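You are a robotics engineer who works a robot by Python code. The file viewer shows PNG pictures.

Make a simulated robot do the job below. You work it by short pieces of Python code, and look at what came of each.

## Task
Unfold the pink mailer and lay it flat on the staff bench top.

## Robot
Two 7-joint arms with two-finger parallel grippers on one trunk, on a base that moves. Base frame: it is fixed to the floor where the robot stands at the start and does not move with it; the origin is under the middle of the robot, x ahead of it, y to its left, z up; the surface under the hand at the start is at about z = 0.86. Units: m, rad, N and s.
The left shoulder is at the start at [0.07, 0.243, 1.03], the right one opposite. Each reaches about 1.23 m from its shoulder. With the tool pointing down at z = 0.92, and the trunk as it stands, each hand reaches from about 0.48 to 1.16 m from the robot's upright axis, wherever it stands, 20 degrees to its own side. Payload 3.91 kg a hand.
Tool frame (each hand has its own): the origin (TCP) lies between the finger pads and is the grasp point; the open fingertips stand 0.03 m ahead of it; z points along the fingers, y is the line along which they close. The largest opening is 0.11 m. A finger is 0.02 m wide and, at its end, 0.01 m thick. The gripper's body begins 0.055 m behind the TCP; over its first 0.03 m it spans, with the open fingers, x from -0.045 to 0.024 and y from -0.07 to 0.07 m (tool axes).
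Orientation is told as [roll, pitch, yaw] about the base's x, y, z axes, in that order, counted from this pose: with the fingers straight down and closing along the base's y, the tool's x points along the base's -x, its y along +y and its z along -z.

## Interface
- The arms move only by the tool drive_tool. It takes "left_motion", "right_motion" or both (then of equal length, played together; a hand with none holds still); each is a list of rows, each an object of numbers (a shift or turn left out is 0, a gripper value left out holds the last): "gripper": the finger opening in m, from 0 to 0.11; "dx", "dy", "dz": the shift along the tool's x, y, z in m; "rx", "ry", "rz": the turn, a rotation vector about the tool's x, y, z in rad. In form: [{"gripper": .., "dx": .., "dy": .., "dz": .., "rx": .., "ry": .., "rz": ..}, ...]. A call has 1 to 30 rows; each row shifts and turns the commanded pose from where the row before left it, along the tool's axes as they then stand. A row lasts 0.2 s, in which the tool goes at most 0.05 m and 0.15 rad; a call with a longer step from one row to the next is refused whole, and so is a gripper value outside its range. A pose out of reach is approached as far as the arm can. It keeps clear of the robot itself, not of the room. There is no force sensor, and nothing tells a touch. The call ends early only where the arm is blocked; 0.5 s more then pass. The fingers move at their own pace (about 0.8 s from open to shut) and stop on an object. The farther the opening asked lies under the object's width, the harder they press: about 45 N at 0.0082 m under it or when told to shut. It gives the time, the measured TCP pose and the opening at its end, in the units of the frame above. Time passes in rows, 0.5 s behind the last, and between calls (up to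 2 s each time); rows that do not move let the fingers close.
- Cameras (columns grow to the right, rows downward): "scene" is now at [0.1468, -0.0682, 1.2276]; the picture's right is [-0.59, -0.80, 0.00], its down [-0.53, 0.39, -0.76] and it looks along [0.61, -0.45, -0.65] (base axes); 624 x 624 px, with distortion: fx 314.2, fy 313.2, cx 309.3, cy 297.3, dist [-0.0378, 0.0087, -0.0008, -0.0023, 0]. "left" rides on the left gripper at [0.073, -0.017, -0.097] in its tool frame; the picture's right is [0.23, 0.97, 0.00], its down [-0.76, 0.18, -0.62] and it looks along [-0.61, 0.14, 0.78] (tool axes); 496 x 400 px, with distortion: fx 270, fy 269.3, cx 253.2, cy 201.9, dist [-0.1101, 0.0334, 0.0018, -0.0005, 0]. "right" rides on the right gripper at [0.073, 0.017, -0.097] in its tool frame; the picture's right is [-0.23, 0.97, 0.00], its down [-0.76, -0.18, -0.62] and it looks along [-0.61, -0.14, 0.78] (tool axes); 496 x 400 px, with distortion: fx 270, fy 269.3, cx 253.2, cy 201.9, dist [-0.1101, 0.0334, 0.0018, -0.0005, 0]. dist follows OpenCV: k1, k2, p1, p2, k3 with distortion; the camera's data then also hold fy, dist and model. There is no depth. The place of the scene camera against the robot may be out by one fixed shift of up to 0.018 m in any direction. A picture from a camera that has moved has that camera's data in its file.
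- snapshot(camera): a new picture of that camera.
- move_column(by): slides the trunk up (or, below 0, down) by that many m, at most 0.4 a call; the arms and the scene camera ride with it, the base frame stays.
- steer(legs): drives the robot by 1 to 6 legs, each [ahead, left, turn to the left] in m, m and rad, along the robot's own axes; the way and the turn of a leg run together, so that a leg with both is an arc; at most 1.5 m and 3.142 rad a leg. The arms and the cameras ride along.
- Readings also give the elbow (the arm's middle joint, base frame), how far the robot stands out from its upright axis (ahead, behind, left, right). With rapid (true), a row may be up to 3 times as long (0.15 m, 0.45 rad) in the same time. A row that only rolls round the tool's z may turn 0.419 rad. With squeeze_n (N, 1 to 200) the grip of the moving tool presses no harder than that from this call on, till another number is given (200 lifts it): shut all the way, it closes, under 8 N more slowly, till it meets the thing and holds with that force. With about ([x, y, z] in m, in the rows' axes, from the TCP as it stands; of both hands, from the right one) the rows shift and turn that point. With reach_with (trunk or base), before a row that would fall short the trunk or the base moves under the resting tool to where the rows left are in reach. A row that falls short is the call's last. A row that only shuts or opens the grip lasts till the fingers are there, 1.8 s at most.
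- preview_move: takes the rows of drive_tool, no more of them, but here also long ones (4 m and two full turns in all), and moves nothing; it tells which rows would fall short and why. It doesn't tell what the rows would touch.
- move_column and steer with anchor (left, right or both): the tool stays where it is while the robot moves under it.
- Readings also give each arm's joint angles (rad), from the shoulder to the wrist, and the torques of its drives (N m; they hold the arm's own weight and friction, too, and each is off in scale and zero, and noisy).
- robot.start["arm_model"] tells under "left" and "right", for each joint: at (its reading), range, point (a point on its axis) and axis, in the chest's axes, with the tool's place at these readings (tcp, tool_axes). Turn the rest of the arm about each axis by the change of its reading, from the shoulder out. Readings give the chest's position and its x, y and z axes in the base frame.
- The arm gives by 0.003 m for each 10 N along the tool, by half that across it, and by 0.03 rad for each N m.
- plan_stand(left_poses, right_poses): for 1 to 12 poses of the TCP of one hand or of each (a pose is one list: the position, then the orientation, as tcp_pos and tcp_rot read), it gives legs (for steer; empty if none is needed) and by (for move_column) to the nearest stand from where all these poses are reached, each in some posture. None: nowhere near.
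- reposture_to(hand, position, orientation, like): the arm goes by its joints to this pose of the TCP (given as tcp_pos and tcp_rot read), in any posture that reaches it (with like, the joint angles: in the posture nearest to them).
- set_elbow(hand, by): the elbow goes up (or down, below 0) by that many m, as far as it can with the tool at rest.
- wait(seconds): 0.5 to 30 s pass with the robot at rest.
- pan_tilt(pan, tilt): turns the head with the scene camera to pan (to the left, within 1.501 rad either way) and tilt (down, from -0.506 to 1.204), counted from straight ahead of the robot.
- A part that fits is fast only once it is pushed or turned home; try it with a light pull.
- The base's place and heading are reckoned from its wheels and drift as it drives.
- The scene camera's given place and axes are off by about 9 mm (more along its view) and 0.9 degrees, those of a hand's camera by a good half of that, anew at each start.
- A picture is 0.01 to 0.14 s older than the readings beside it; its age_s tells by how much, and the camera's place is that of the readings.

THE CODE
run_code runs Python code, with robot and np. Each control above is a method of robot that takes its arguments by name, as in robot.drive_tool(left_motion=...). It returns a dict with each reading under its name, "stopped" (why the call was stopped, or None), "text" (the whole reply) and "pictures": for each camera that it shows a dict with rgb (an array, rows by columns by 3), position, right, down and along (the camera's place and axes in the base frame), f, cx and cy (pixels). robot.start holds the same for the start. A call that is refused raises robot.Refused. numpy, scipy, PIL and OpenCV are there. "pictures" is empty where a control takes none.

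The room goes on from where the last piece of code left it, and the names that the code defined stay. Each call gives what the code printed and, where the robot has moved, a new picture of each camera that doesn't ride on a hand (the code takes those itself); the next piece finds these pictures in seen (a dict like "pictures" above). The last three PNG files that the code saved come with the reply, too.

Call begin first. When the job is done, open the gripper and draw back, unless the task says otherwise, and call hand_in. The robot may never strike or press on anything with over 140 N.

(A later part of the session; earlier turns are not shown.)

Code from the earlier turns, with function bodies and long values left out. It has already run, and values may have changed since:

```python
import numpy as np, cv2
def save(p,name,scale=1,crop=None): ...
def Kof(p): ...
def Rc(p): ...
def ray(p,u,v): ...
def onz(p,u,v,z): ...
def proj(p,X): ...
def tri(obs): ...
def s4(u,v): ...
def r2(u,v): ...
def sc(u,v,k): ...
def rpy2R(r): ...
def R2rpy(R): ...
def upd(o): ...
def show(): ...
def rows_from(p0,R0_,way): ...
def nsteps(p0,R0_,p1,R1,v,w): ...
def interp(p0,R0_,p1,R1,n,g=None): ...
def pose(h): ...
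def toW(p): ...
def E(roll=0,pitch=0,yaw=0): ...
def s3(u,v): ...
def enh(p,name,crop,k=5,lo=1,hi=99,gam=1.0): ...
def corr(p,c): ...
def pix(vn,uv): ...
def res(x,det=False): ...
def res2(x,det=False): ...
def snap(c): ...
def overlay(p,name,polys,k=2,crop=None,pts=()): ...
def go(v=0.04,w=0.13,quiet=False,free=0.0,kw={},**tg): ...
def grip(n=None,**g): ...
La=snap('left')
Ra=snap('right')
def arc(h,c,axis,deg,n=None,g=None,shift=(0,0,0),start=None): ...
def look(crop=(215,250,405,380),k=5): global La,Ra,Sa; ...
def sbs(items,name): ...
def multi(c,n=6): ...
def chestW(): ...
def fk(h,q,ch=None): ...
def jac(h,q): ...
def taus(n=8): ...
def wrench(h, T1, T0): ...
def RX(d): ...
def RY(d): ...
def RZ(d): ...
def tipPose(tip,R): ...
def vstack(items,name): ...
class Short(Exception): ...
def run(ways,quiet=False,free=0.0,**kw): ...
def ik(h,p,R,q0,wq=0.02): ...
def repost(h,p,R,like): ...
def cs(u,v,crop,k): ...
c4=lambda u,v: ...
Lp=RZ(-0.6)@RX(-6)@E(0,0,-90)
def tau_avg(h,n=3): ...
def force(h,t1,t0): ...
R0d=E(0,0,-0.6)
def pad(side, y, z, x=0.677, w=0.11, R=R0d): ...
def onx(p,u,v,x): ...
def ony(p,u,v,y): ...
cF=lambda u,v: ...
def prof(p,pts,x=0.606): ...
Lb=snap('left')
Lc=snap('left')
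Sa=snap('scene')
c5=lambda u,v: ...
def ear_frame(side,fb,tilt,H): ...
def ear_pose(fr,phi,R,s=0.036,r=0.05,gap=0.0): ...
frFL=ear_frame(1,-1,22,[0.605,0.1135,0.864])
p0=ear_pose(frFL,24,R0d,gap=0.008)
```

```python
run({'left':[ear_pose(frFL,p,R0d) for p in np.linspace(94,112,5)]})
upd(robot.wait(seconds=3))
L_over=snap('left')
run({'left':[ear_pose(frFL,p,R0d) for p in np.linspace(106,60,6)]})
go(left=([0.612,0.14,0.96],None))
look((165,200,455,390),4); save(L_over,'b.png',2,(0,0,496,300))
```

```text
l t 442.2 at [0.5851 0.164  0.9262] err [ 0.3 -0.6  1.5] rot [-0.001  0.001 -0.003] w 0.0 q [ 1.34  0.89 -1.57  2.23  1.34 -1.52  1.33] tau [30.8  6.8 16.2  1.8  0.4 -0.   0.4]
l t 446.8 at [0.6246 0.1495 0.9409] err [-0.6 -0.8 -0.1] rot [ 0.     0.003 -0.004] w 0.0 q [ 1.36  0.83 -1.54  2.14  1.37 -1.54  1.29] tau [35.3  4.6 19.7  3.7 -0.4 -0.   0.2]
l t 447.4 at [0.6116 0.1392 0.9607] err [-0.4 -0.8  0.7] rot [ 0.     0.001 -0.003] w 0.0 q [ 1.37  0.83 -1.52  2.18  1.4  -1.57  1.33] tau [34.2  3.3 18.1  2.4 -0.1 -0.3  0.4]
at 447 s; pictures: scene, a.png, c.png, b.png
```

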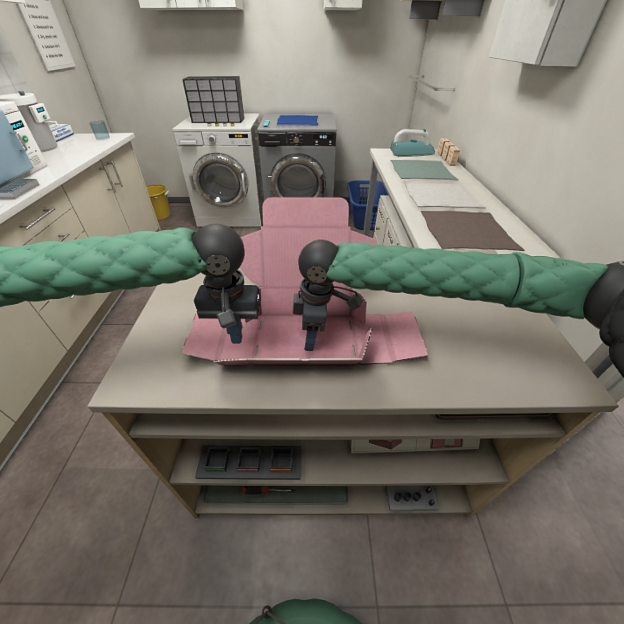

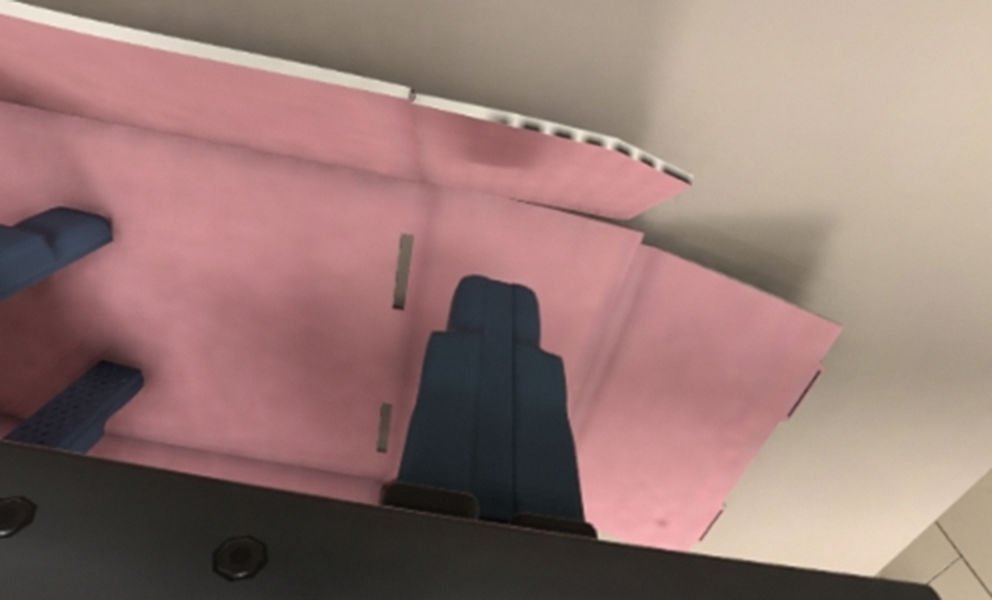

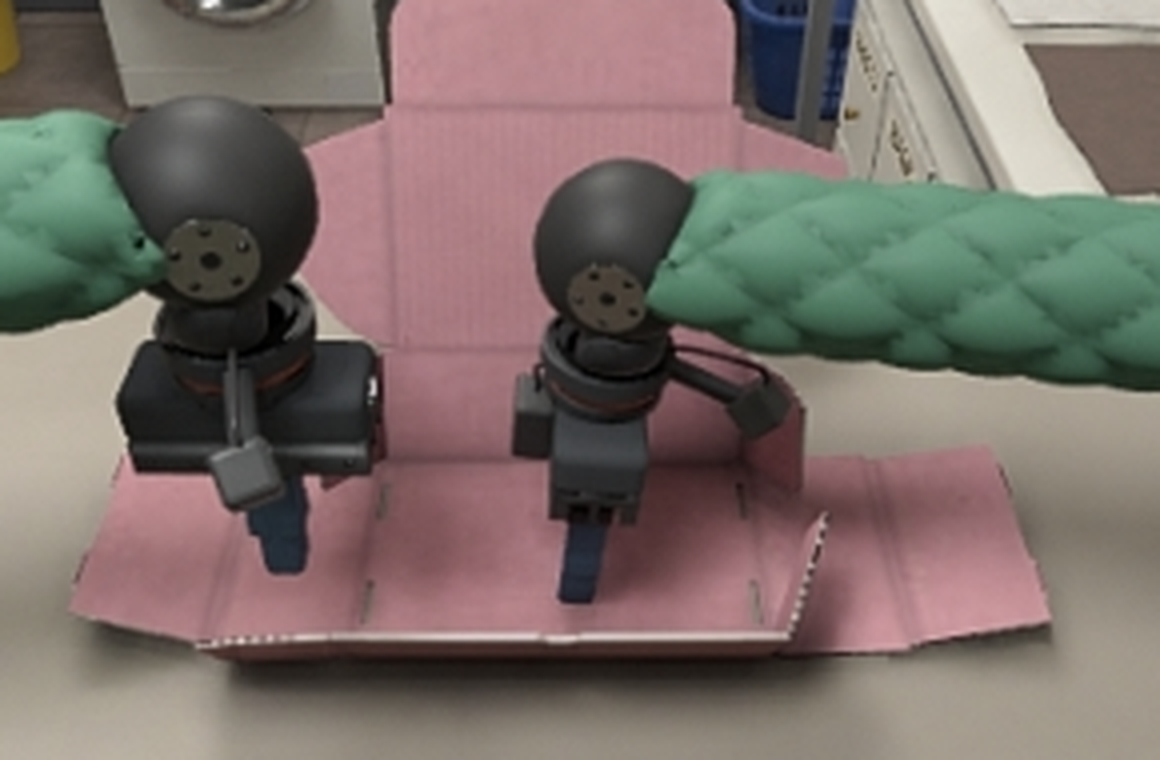

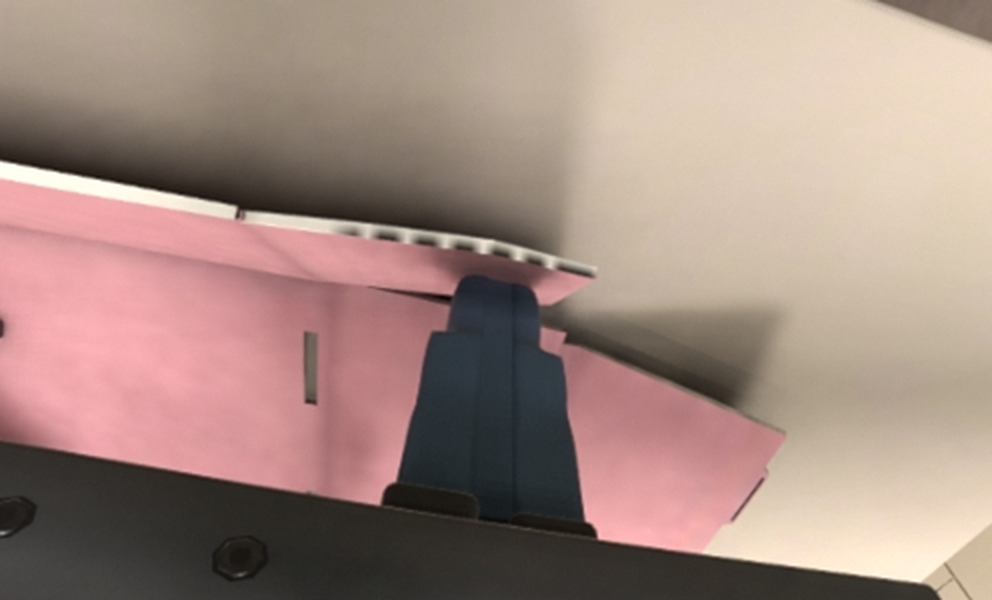

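```python
print(ony(La,*r2(412,93),0.1135),ony(La,*r2(615,140),0.158),ony(La,*r2(692,180),0.184))
frBL=ear_frame(1,1,24,[0.756,0.1125,0.864])
Rb=E(0,-22,0)
p0=ear_pose(frBL,24,Rb,gap=0.008); print(p0[0],[ear_pose(frBL,p,Rb)[0] for p in(24,60,90,110)])
go(left=([0.64,0.125,1.0],Rb),free=0.3)
go(left=(p0[0]+[-0.025,0,0.055],Rb),free=0.3)
go(v=0.02,left=p0,free=0.3)
Lq=snap('left')
run({'left':[ear_pose(frBL,p,Rb) for p in np.linspace(24,90,12)]})
look((165,180,455,390),4); save(Lq,'b.png',2,(0,0,496,300))
```

```text
[0.5666 0.1135 0.9148] [0.5638 0.158  0.9305] [0.5713 0.184  0.9124]
[0.7102 0.1145 0.9466] [array([0.7132, 0.1218, 0.9453]), array([0.7277, 0.1502, 0.9388]), array([0.7525, 0.1625, 0.9278]), array([0.7662, 0.163 , 0.9217])]
l t 448.6 at [0.6415 0.1246 0.9996] err [ 1.5 -0.4 -0.4] rot [ 0.    -0.003  0.005] w 0.0 q [ 1.42  0.82 -1.54  2.27  1.05 -1.53  1.46] tau [36.2  5.8 17.5  1.8 -0.6 -0.3  0.4]
l t 449.4 at [0.6844 0.1156 1.0008] err [-0.8  1.1 -0.8] rot [ 0.001 -0.002  0.003] w 0.0 q [ 1.43  0.78 -1.53  2.17  1.06 -1.51  1.4 ] tau [37.   3.9 20.9  1.1 -0.8  0.1  0.3]
l t 450.5 at [0.7102 0.1144 0.9474] err [-0.  -0.1  0.8] rot [ 0.002 -0.003  0.005] w 0.0 q [ 1.36  0.76 -1.57  2.1   0.98 -1.44  1.38] tau [38.1  4.6 18.4  0.8 -0.6 -0.3  0. ]
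l t 453.5 at [0.7517 0.162  0.928 ] err [-0.8 -0.5  0.2] rot [-0.    -0.002 -0.005] w 0.0 q [ 1.35  0.81 -1.57  2.01  0.99 -1.36  1.25] tau [36.8  5.5 19.6  2.4 -0.3 -0.   0.4]
at 454 s; pictures: scene, a.png, c.png, b.png
```

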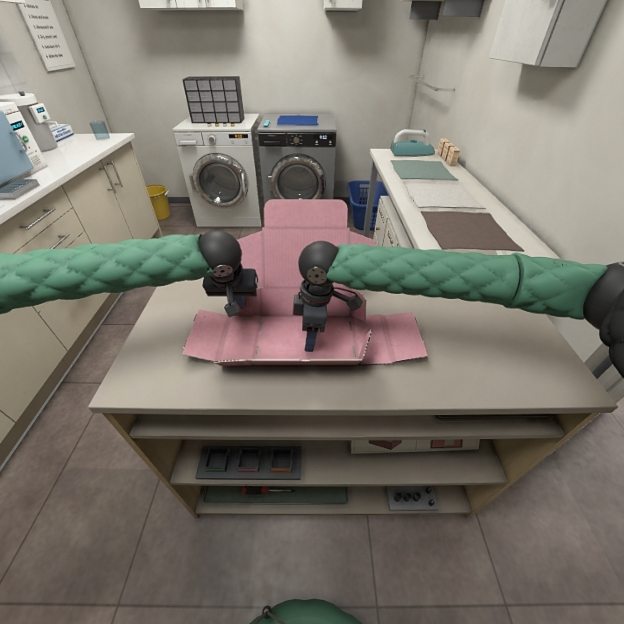

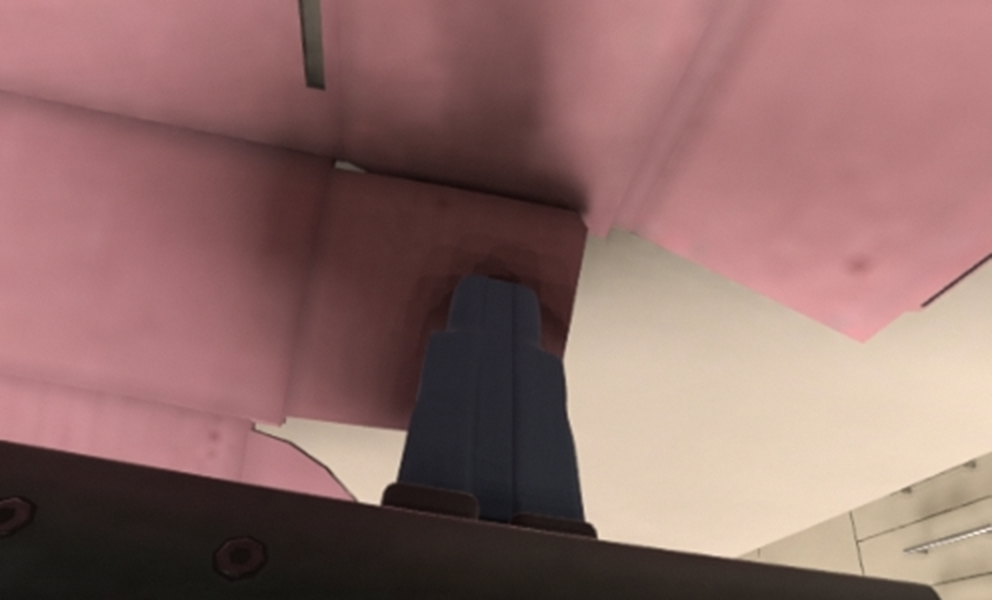

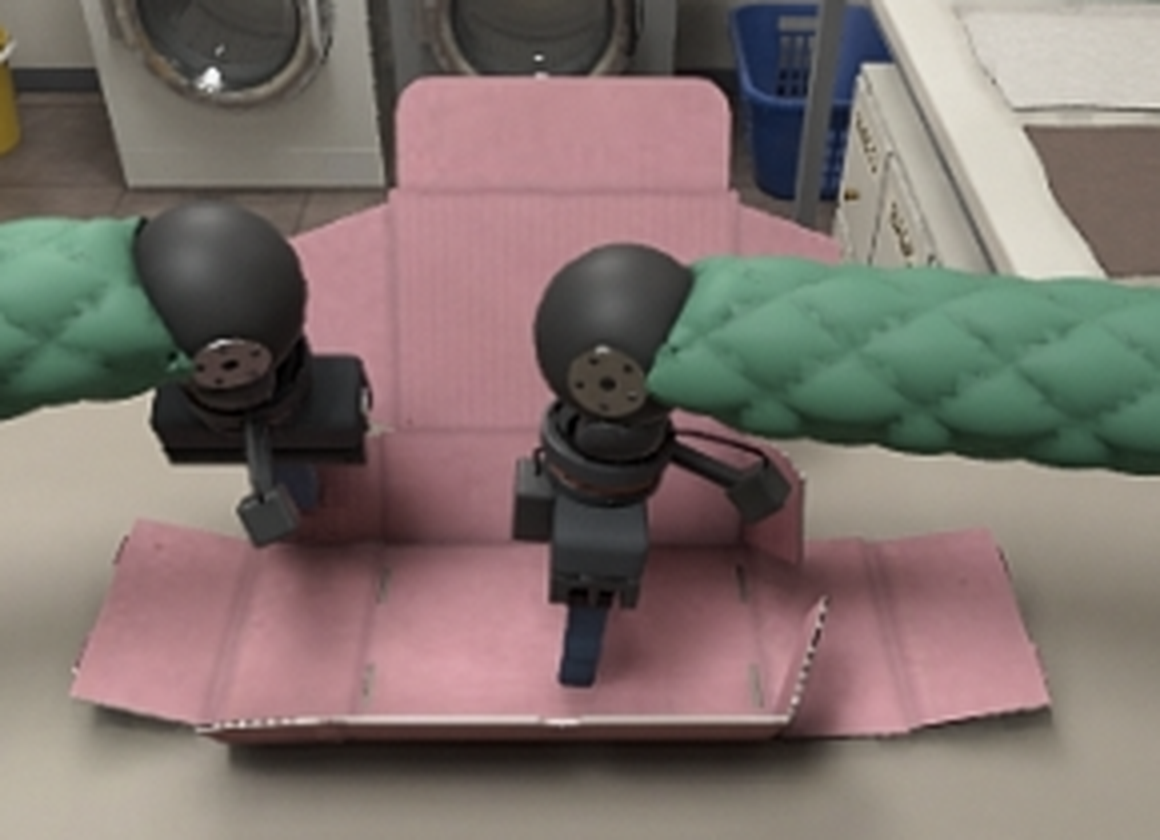

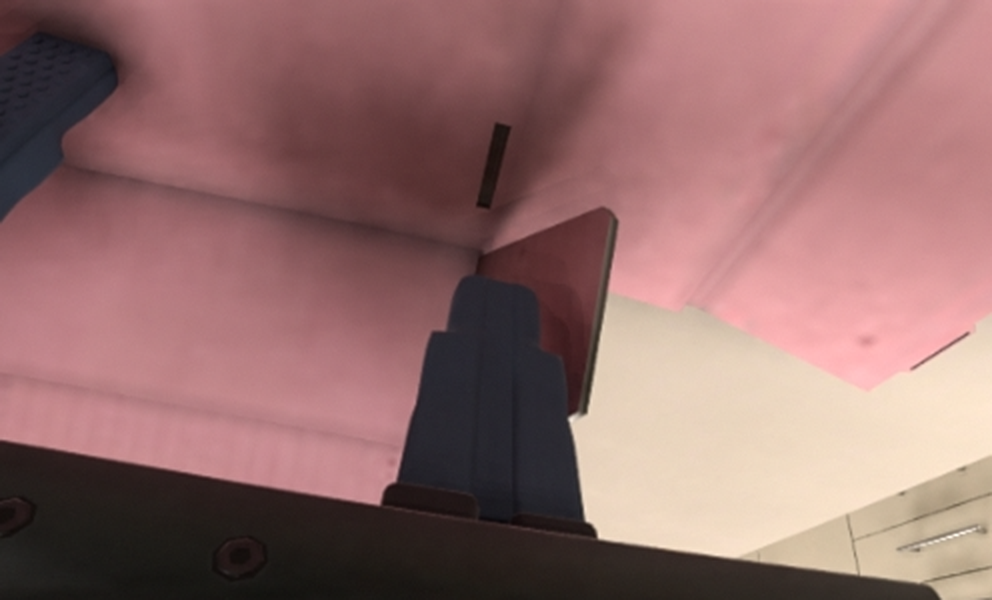

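```python
run({'left':[ear_pose(frBL,p,Rb) for p in np.linspace(94,112,5)]})
upd(robot.wait(seconds=3))
L_over=snap('left')
run({'left':[ear_pose(frBL,p,Rb) for p in np.linspace(106,60,6)]})
go(left=([0.72,0.15,0.97],None))
go(left=([0.74,0.25,0.98],RX(-25)@E(0,0,-80),0.11),free=0.3)
look((165,180,455,390),4); save(L_over,'b.png',2,(0,0,496,300))
```

```text
l t 454.8 at [0.7671 0.1617 0.9194] err [-0.6 -1.1 -1.6] rot [-0.001 -0.    -0.006] w 0.0 q [ 1.34  0.8  -1.57  1.97  0.99 -1.34  1.23] tau [41.8  5.  20.2  0.8 -0.9 -0.   0.3]
l t 459.4 at [0.7277 0.1499 0.9399] err [ 0.  -0.3  1.1] rot [-0.002 -0.002 -0.005] w 0.0 q [ 1.37  0.81 -1.57  2.07  1.   -1.39  1.3 ] tau [37.6  4.4 19.   2.1 -0.3 -0.2  0.2]
l t 460.0 at [0.7198 0.1495 0.9687] err [-0.2 -0.5 -1.3] rot [-0.002 -0.004 -0.005] w 0.0 q [ 1.39  0.82 -1.54  2.1   1.03 -1.43  1.3 ] tau [38.6  5.1 18.6  3.9 -0.5 -0.1  0.3]
l t 462.8 at [0.7407 0.2506 0.9776] err [ 0.7  0.6 -2.4] rot [-0.002 -0.001 -0.01 ] w 0.1099 q [ 1.37  1.02 -1.48  1.88  1.74 -1.19 -0.61] tau [37.2  5.5 19.8  2.3 -0.1 -0.1  0.4]
at 463 s; pictures: scene, a.png, c.png, b.png
```

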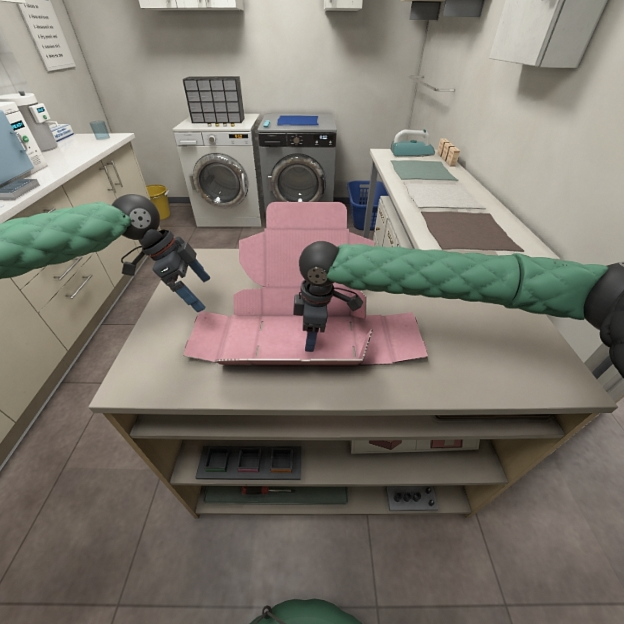

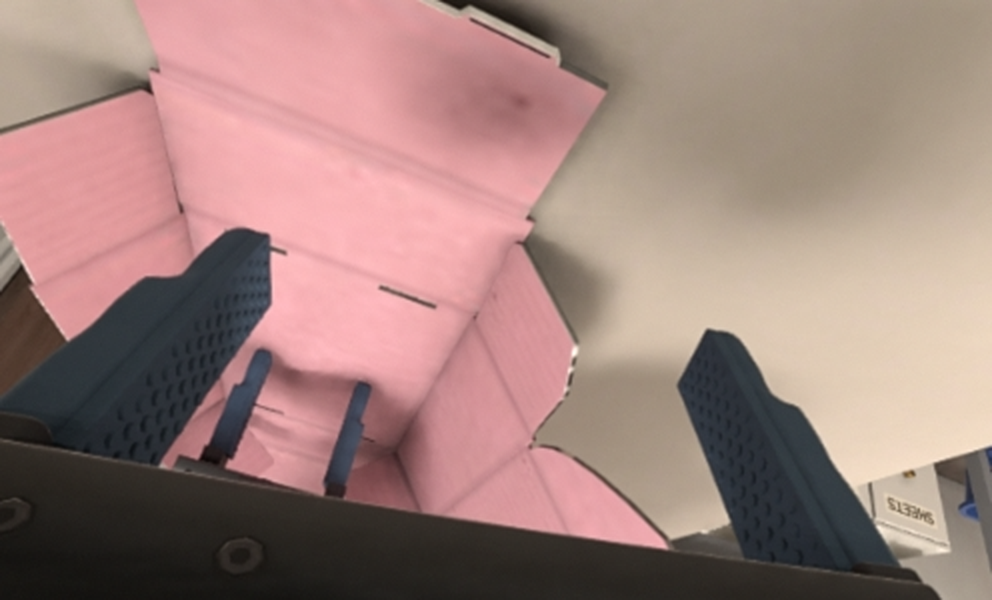

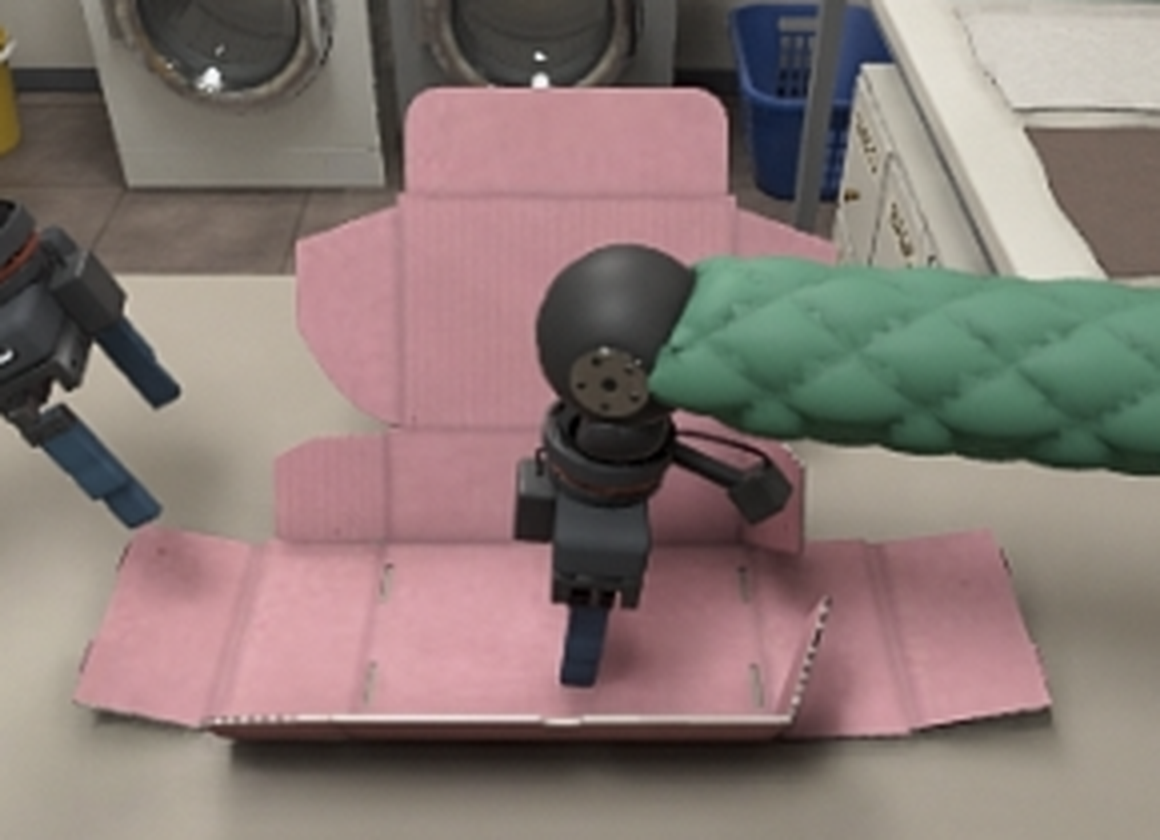

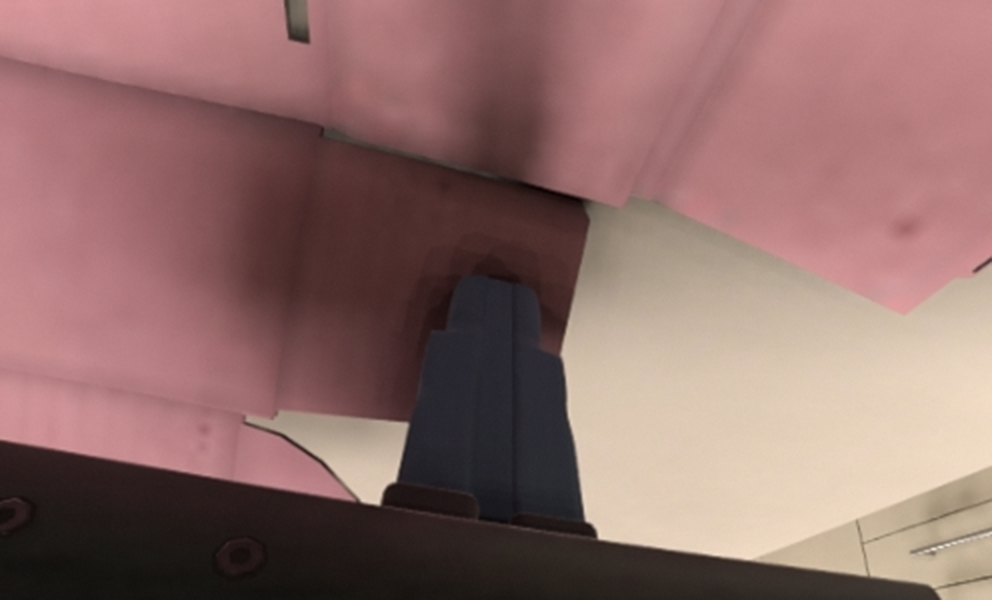

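```python
print('back wall top',ony(La,*r2(533,446),0.112),'bot',ony(La,*r2(476,317),0.112),'ear far top',ony(La,*r2(577,347),0.183),'far bot',ony(La,*r2(524,244),0.183))
go(v=0.02,right=([0.675,-0.015,1.03],None),left=([0.7,0.25,1.05],None))
go(right=([0.66,-0.23,1.01],RX(25)@E(0,0,90),0.11),left=([0.675,0.1,1.03],Lp,0.06),free=0.3)
go(left=([0.675,0.012,1.0],Lp),free=0.3)
go(v=0.03,left=tipPose([0.675,0.008,0.875],Lp),free=0.3); t0=tau_avg('left')
go(v=0.005,left=tipPose([0.675,0.008,0.860],Lp)); print(force('left',tau_avg('left'),t0))
Rb_=snap('right')
go(right=([0.64,-0.15,1.05],E(0,-15,0)),free=0.3)
Rc_=snap('right'); save(Rb_,'a.png',2);save(Rc_,'b.png',2)
```

```text
back wall top [0.8014 0.112  0.9258] bot [0.7579 0.112  0.8639] ear far top [0.7879 0.183  0.9116] far bot [0.7583 0.183  0.8712]
r t 464.8 at [ 0.6759 -0.0141  1.0296] err [ 0.9  0.9 -0.4] rot [0.    0.001 0.001] w 0.0598 q [ 1.44  0.61 -1.45  2.    1.5  -1.55 -0.18] tau [37.3  3.1 13.1  0.8 -0.  -0.1 -0.1]
l t 464.8 at [0.6997 0.2512 1.0515] err [-0.3  1.2  1.5] rot [-0.001 -0.001 -0.005] w 0.1099 q [ 1.46  1.08 -1.46  2.    1.79 -1.25 -0.52] tau [33.9  5.1 21.   0.1  0.3  0.1  0.4]
r t 467.2 at [ 0.661  -0.2319  1.0095] err [ 1.  -1.9 -0.5] rot [-0.     0.    -0.002] w 0.1101 q [ 1.26  1.09 -1.3   2.1   1.68 -1.27 -0.62] tau [29.  11.8 12.4  1.4 -0.   0.1 -0.1]
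l t 467.2 at [0.6743 0.0984 1.0314] err [-0.7 -1.6  1.4] rot [-0.     0.002  0.   ] w 0.0603 q [ 1.55  0.76 -1.56  2.05  1.58 -1.47 -0.3 ] tau [38.1  1.3 20.1 -0.7 -0.2 -0.3  0.4]
l t 469.1 at [0.6755 0.0102 1.0005] err [ 0.5 -1.8  0.5] rot [-0.     0.002  0.   ] w 0.0603 q [ 1.52  0.59 -1.58  1.98  1.53 -1.44 -0.19] tau [40.8  2.5 19.6  1.8  0.1 -0.2  0.4]
l t 470.6 at [0.6742 0.0093 0.9062] err [-0.9 -1.9  1.4] rot [-0.     0.002  0.   ] w 0.0603 q [ 1.42  0.58 -1.65  1.95  1.41 -1.36 -0.21] tau [44.5  2.  18.8  2.1 -0.  -0.   0.4]
l t 472.6 at [0.6752 0.0116 0.8931] err [0.1 0.4 3.3] rot [-0.002 -0.002  0.001] w 0.0601 q [ 1.4   0.58 -1.66  1.94  1.39 -1.35 -0.21] tau [35.8  5.  13.4  1.   0.1 -1.1  0.4]
[-0.8622  4.0806 -9.4036]
r t 477.4 at [ 0.6393 -0.1489  1.0495] err [-0.7  1.1 -0.5] rot [ 0.002 -0.004 -0.004] w 0.1101 q [ 1.38  0.86 -1.34  2.25  1.26 -1.66  1.35] tau [32.   5.7 12.   0.4 -0.5 -0.  -0. ]
at 477 s; pictures: scene, a.png, b.png
```

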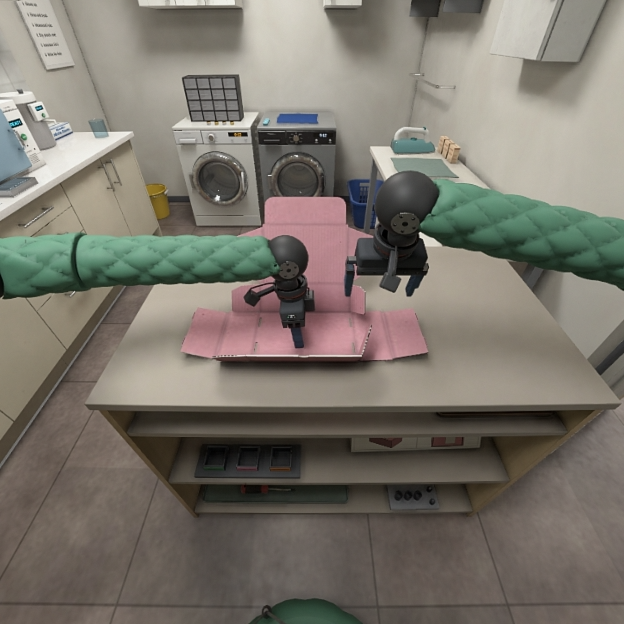

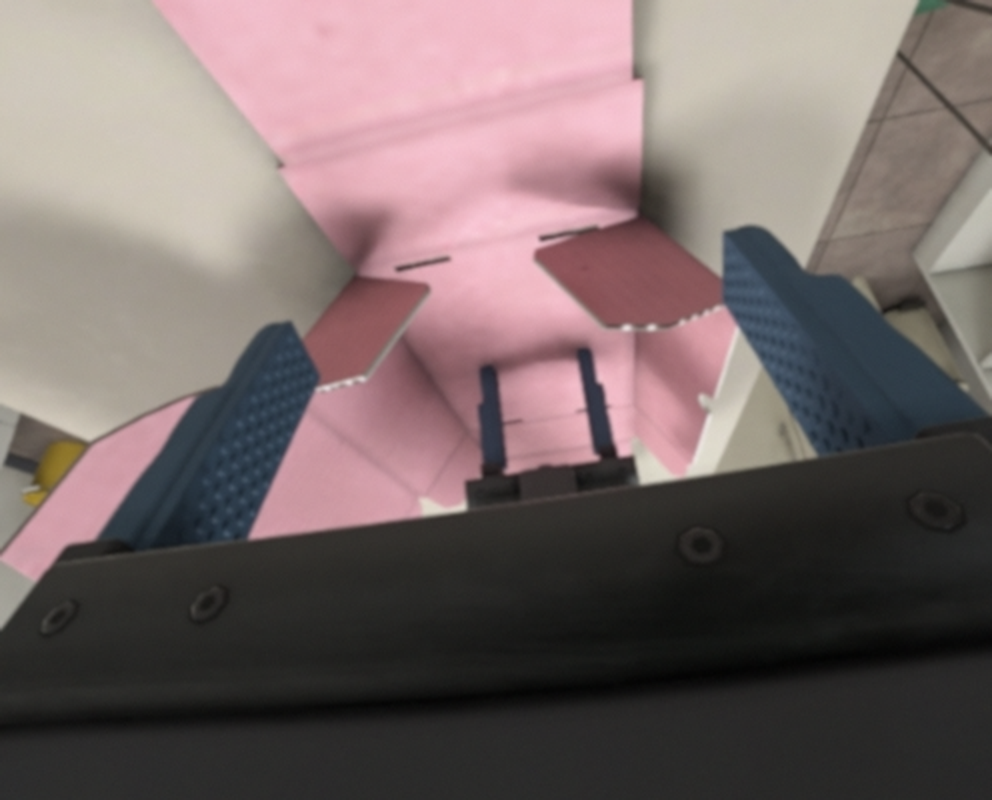

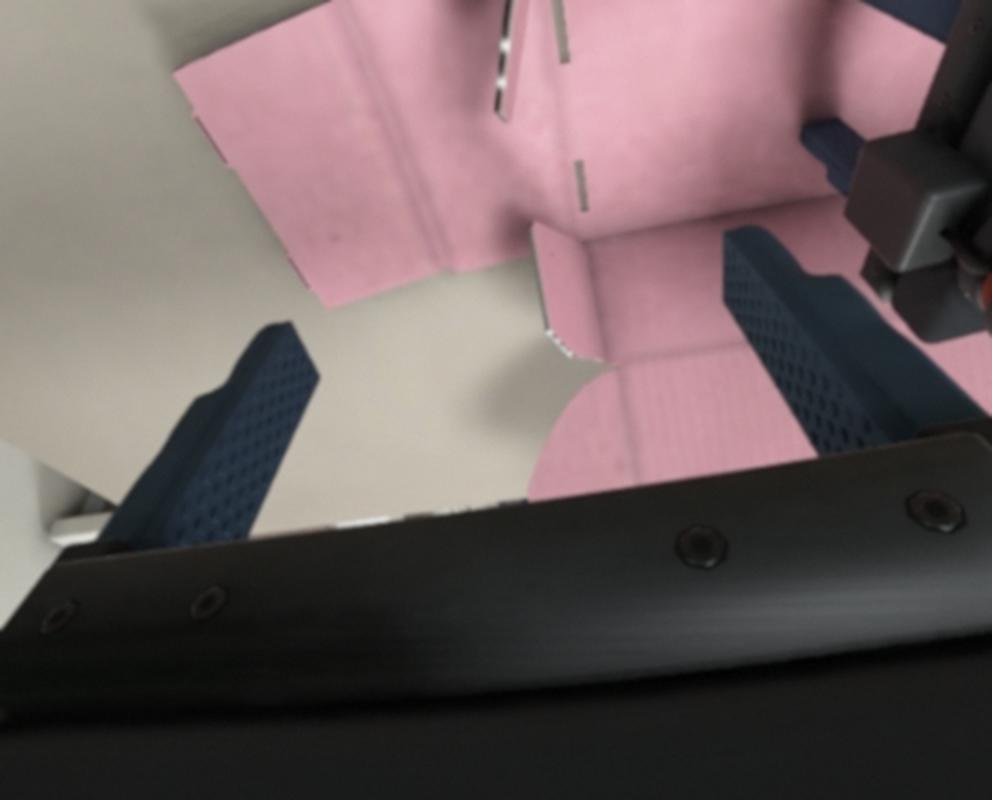

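```python
for n,a,b in [('BR root bot',(358,277),(586,242)),('BR far bot',(428,289),(533,226)),('BR far top',(366,377),(548,329)),('FR far top',(606,326),(498,113)),('O back',(279,169),(453,272))]:
    print(n,tri([(Rb_,*r2(*a)),(Rc_,*r2(*b))]))
print(ony(Rb_,*r2(640,218),-0.115))
frFR=ear_frame(-1,-1,31,[0.6035,-0.115,0.864])
frBR=ear_frame(-1,1,35,[0.755,-0.116,0.864])
for fr in(frFR,frBR):
    H,u,n,y=fr; f=np.radians(24); print('model far top',H+u*0.057+0.07*(n*np.cos(f)+y*np.sin(f)))
p0=ear_pose(frFR,24,R0d,gap=0.009)
go(right=(p0[0]+[0,0,0.07],R0d,0.0),free=0.3)
grip(200,right=0.0)
go(v=0.02,right=p0,free=0.3)
run({'right':[ear_pose(frFR,p,R0d) for p in np.linspace(24,110,16)]})
upd(robot.wait(seconds=3))
R_over=snap('right')
run({'right':[ear_pose(frFR,p,R0d) for p in np.linspace(104,60,6)]})
go(right=([0.612,-0.14,0.96],None))
look((165,180,455,390),4); save(R_over,'a.png',2,(0,0,496,300))
```

```text
BR root bot (array([ 0.7544, -0.1182,  0.8659]), [array([ 0.5, -0.6]), array([0.3, 0.7])])
BR far bot (array([ 0.7063, -0.1438,  0.9069]), [array([ 0.4, -0.4]), array([0.2, 0.5])])
BR far top (array([ 0.734 , -0.1453,  0.9476]), [array([ 0.4, -0.4]), array([0.2, 0.5])])
FR far top (array([ 0.6331, -0.1445,  0.9448]), [array([ 0.2, -0.2]), array([0.2, 0.3])])
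O back (array([ 0.7526, -0.1971,  0.8704]), [array([ 0.8, -0.8]), array([0.4, 0.8])])
[ 0.6032 -0.115   0.8648]
model far top [ 0.629  -0.1435  0.9458]
model far top [ 0.7353 -0.1445  0.9474]
r t 478.6 at [ 0.6311 -0.115   1.0204] err [-0.6  0.6 -2.5] rot [ 0.001 -0.001 -0.005] w 0.0 q [ 1.37  0.77 -1.36  2.15  1.48 -1.71  1.37] tau [34.   5.4 12.5  1.1 -0.2  0.  -0.2]
r t 478.9 at [ 0.6313 -0.115   1.0204] err [-0.2  0.5 -1.8] rot [ 0.001 -0.001 -0.003] w 0.0 q [ 1.37  0.77 -1.36  2.15  1.48 -1.71  1.37] tau [33.6  5.8 12.6  0.4 -0.2 -0.1 -0.2]
r t 480.1 at [ 0.6298 -0.115   0.9528] err [-1.9  0.6 -0.1] rot [ 0.001 -0.    -0.005] w 0.0 q [ 1.28  0.77 -1.4   2.13  1.37 -1.65  1.35] tau [33.7  6.6 12.3  3.1 -0.2 -0.1 -0.1]
r t 483.6 at [ 0.579  -0.1667  0.9225] err [-0.6 -0.8  0.8] rot [ 0.002 -0.002  0.007] w 0.0 q [ 1.22  0.9  -1.43  2.25  1.31 -1.6   1.34] tau [28.6  9.5 10.8  3.   0.3 -0.2 -0. ]
r t 488.2 at [ 0.6161 -0.1512  0.9428] err [ 0.4  0.9 -0.5] rot [0.002 0.001 0.005] w 0.0 q [ 1.27  0.85 -1.41  2.18  1.36 -1.62  1.31] tau [31.5  8.2 12.8  3.  -0.2  0.  -0. ]
r t 489.0 at [ 0.6126 -0.1412  0.9593] err [ 0.6 -1.2 -0.7] rot [ 0.002 -0.     0.005] w 0.0 q [ 1.29  0.83 -1.4   2.19  1.38 -1.64  1.34] tau [31.3  7.7 12.7  2.3 -0.1  0.  -0.1]
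at 489 s; pictures: scene, b.png, c.png, a.png
```

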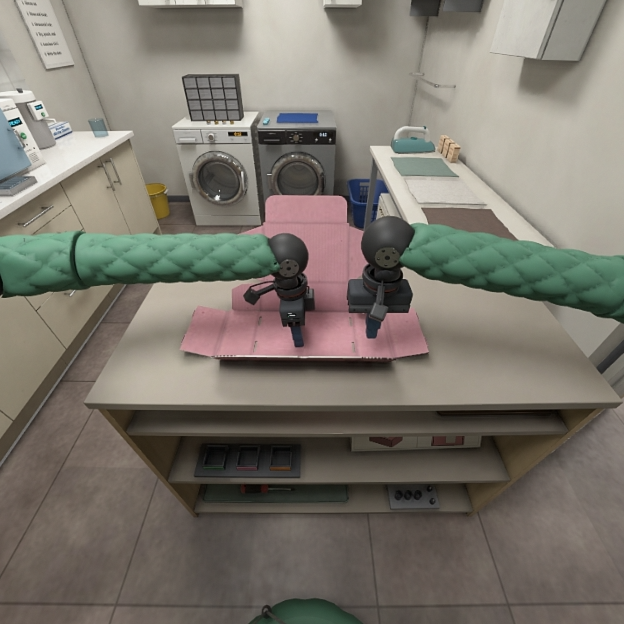

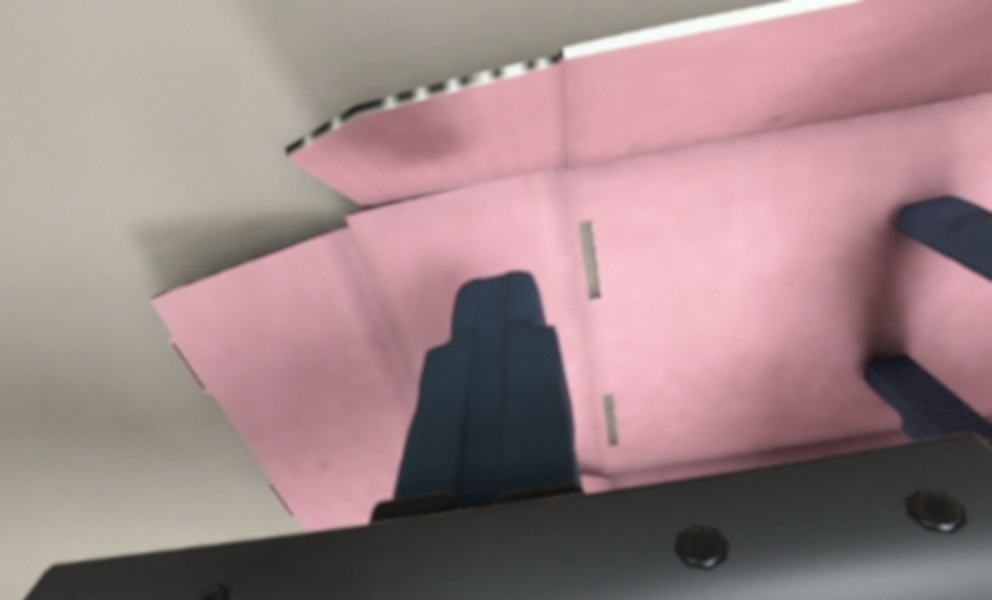

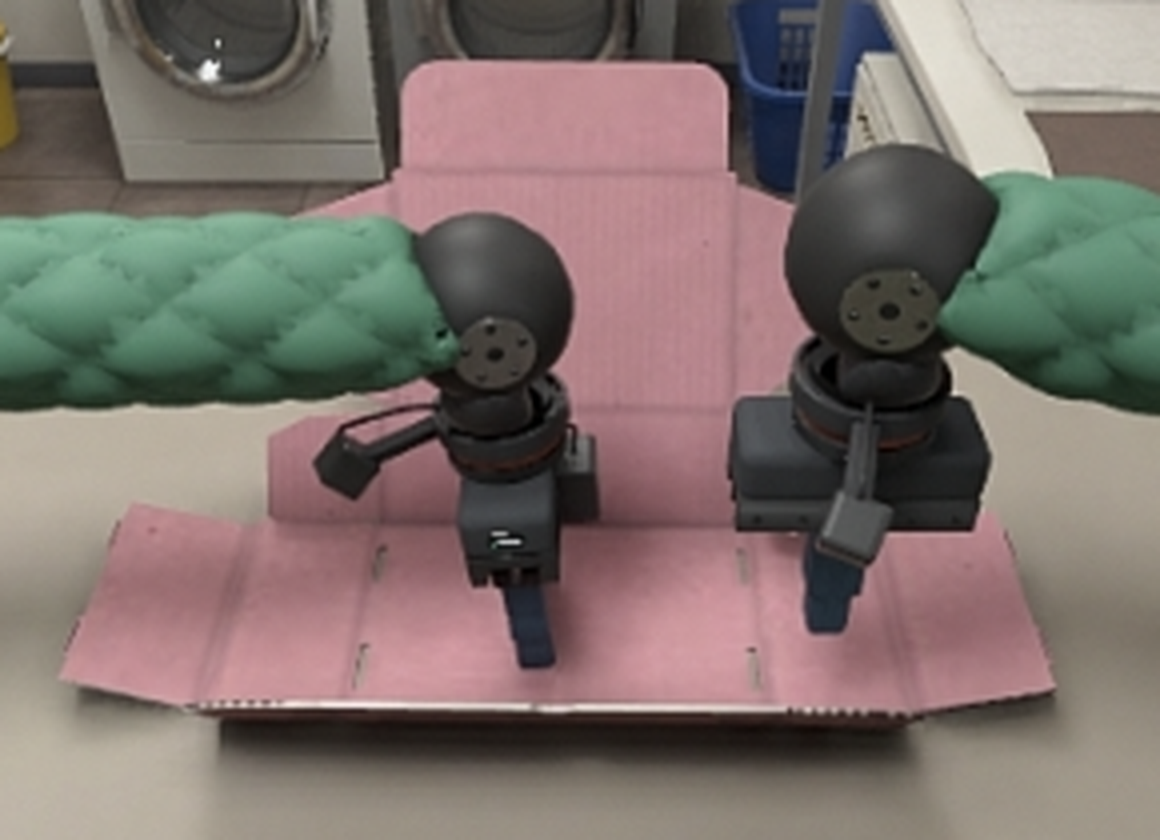

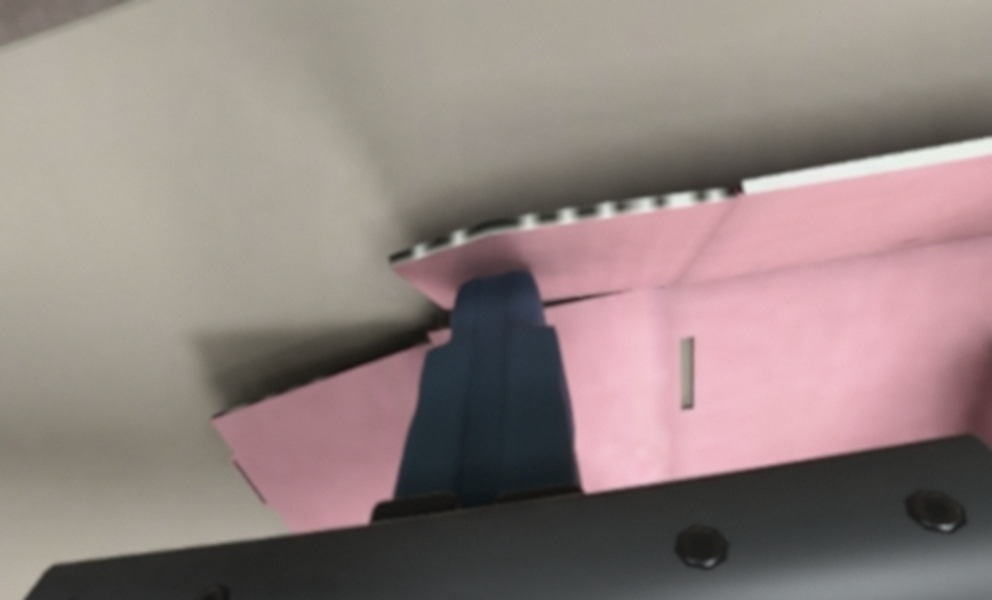

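```python
Rb=E(0,-15,0)
p0=ear_pose(frBR,24,Rb,gap=0.009)
go(right=([0.64,-0.125,1.01],Rb),free=0.3)
go(right=(p0[0]+[-0.02,0,0.055],Rb),free=0.3)
go(v=0.02,right=p0,free=0.3)
run({'right':[ear_pose(frBR,p,Rb) for p in np.linspace(24,112,17)]})
upd(robot.wait(seconds=3))
R_over=snap('right')
run({'right':[ear_pose(frBR,p,Rb) for p in np.linspace(106,60,6)]})
go(right=([0.73,-0.15,0.98],None))
go(right=([0.75,-0.25,0.99],RX(25)@E(0,0,80),0.11),free=0.3)
look((165,180,455,390),4); save(R_over,'a.png',2,(0,0,496,300))
```

```text
r t 490.0 at [ 0.6396 -0.1244  1.0091] err [-0.4  0.6 -0.9] rot [ 0.001 -0.     0.   ] w 0.0 q [ 1.35  0.81 -1.39  2.23  1.2  -1.63  1.38] tau [32.2  5.7 12.   1.6 -0.3  0.  -0.2]
r t 490.8 at [ 0.7037 -0.1174  1.0094] err [ 0.2 -0.1  0.9] rot [-0.001  0.003 -0.   ] w 0.0 q [ 1.35  0.76 -1.38  2.09  1.2  -1.61  1.29] tau [34.6  5.5 13.   1.7 -0.4 -0.  -0. ]
r t 491.7 at [ 0.7247 -0.1168  0.9543] err [1.2 0.5 0.8] rot [-0.     0.001  0.   ] w 0.0 q [ 1.3   0.75 -1.42  2.03  1.12 -1.55  1.26] tau [35.2  7.3 13.2  2.8 -0.4 -0.1  0. ]
r t 495.5 at [ 0.7756 -0.1658  0.918 ] err [0.  0.3 0.9] rot [-0.     0.001  0.   ] w 0.0 q [ 1.27  0.78 -1.43  1.91  1.1  -1.46  1.13] tau [36.4  7.3 13.3  3.  -0.5  0.1 -0. ]
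r t 500.2 at [ 0.7386 -0.1543  0.9415] err [-1.1 -0.4 -0.7] rot [ 0.003 -0.    -0.   ] w 0.0 q [ 1.29  0.8  -1.43  2.01  1.12 -1.5   1.2 ] tau [35.3  8.3 12.8  2.8 -0.2 -0.  -0.1]
r t 500.8 at [ 0.7285 -0.1489  0.9802] err [-1.5  1.1  0.2] rot [ 0.001 -0.001  0.002] w 0.0 q [ 1.32  0.8  -1.4   2.04  1.16 -1.55  1.21] tau [34.6  6.5 13.1  2.2 -0.3 -0.1 -0.2]
r t 503.3 at [ 0.7506 -0.2498  0.9898] err [ 0.6  0.2 -0.2] rot [0.004 0.001 0.006] w 0.1095 q [ 1.28  1.   -1.31  1.87  1.72 -1.3  -0.59] tau [32.8 11.6 13.9  1.2  0.1  0.1 -0. ]
at 503 s; pictures: scene, b.png, c.png, a.png
```

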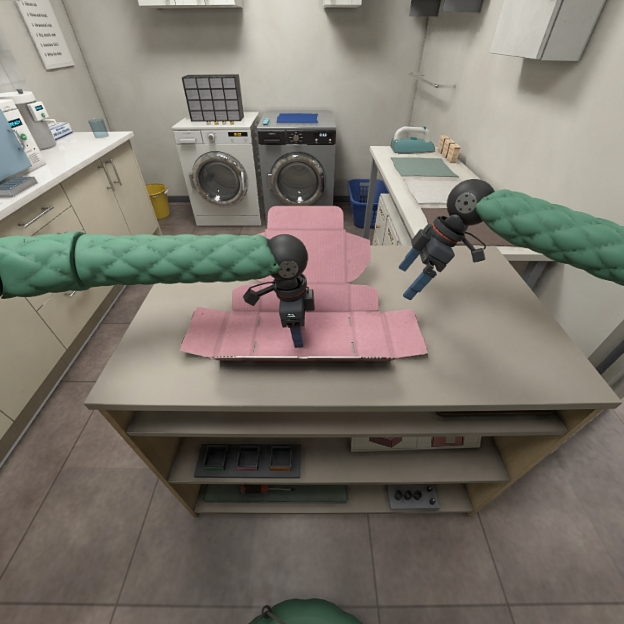

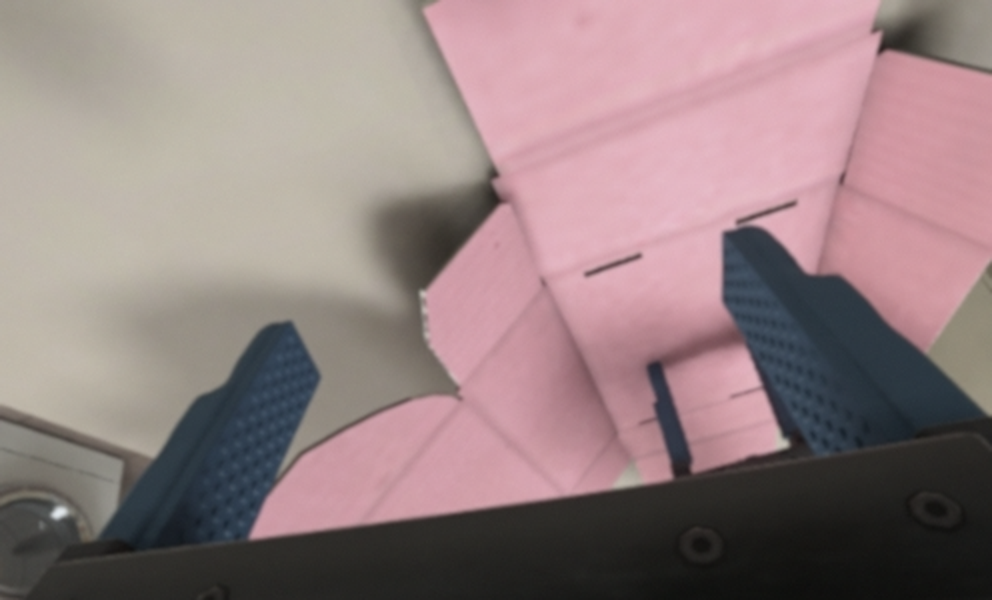

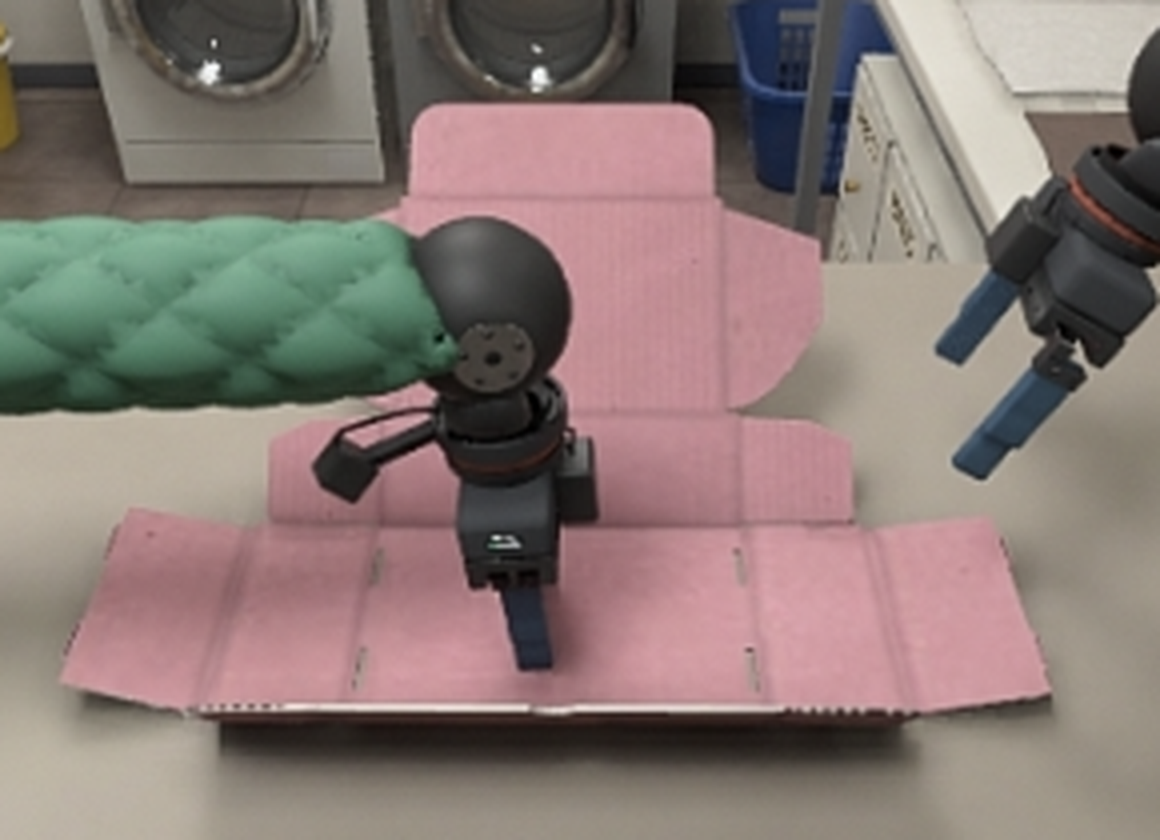

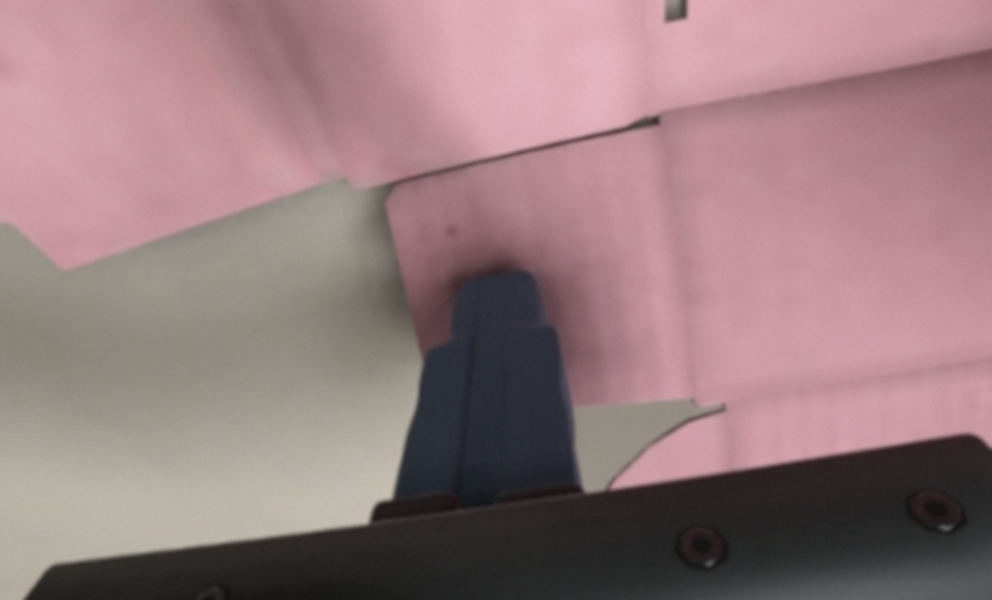

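```python
for n,uv,y in[('root bot',(545,283),-0.1165),('root top',(461,392),-0.117),('far bot',(503,205),-0.186),('far top',(425,295),-0.187),('O back',(494,182),-0.196)]: print(n,ony(Ra,*r2(*uv),y))
c6=lambda u,v: cs(u,v,(165,180),4)
print(tri([(Sa,*c6(851,441)),(Ra,*r2(425,295))]),tri([(Sa,*c6(744,416)),(Ra,*r2(461,392))]))
print('lid far corner',ony(Sa,*c6(722,200),-0.112),'tuck end',ony(Sa,*c6(690,102),-0.09))
print('bench',[onz(Sa,*uv,.861) for uv in[(85,403),(621,404),(372,245.5),(500,248)]])
```

```text
root bot [ 0.7566 -0.1165  0.8596]
root top [ 0.8124 -0.117   0.9082]
far bot [ 0.7557 -0.186   0.8686]
far top [ 0.7951 -0.187   0.9011]
O back [ 0.7553 -0.196   0.865 ]
(array([ 0.7935, -0.1894,  0.9022]), [array([-0.1, -0.4]), array([ 0.5, -1.3])]) (array([ 0.81  , -0.1218,  0.9102]), [array([-0.1, -0.4]), array([ 0.4, -1. ])])
lid far corner [ 0.9237 -0.112   1.0027] tuck end [ 0.9545 -0.09    1.0581]
bench [array([0.5003, 0.4282, 0.861 ]), array([ 0.4817, -0.6321,  0.861 ]), array([ 1.0715, -0.2262,  0.861 ]), array([ 1.0545, -0.6547,  0.861 ])]
at 503 s; pictures: none, as the robot has not moved
```

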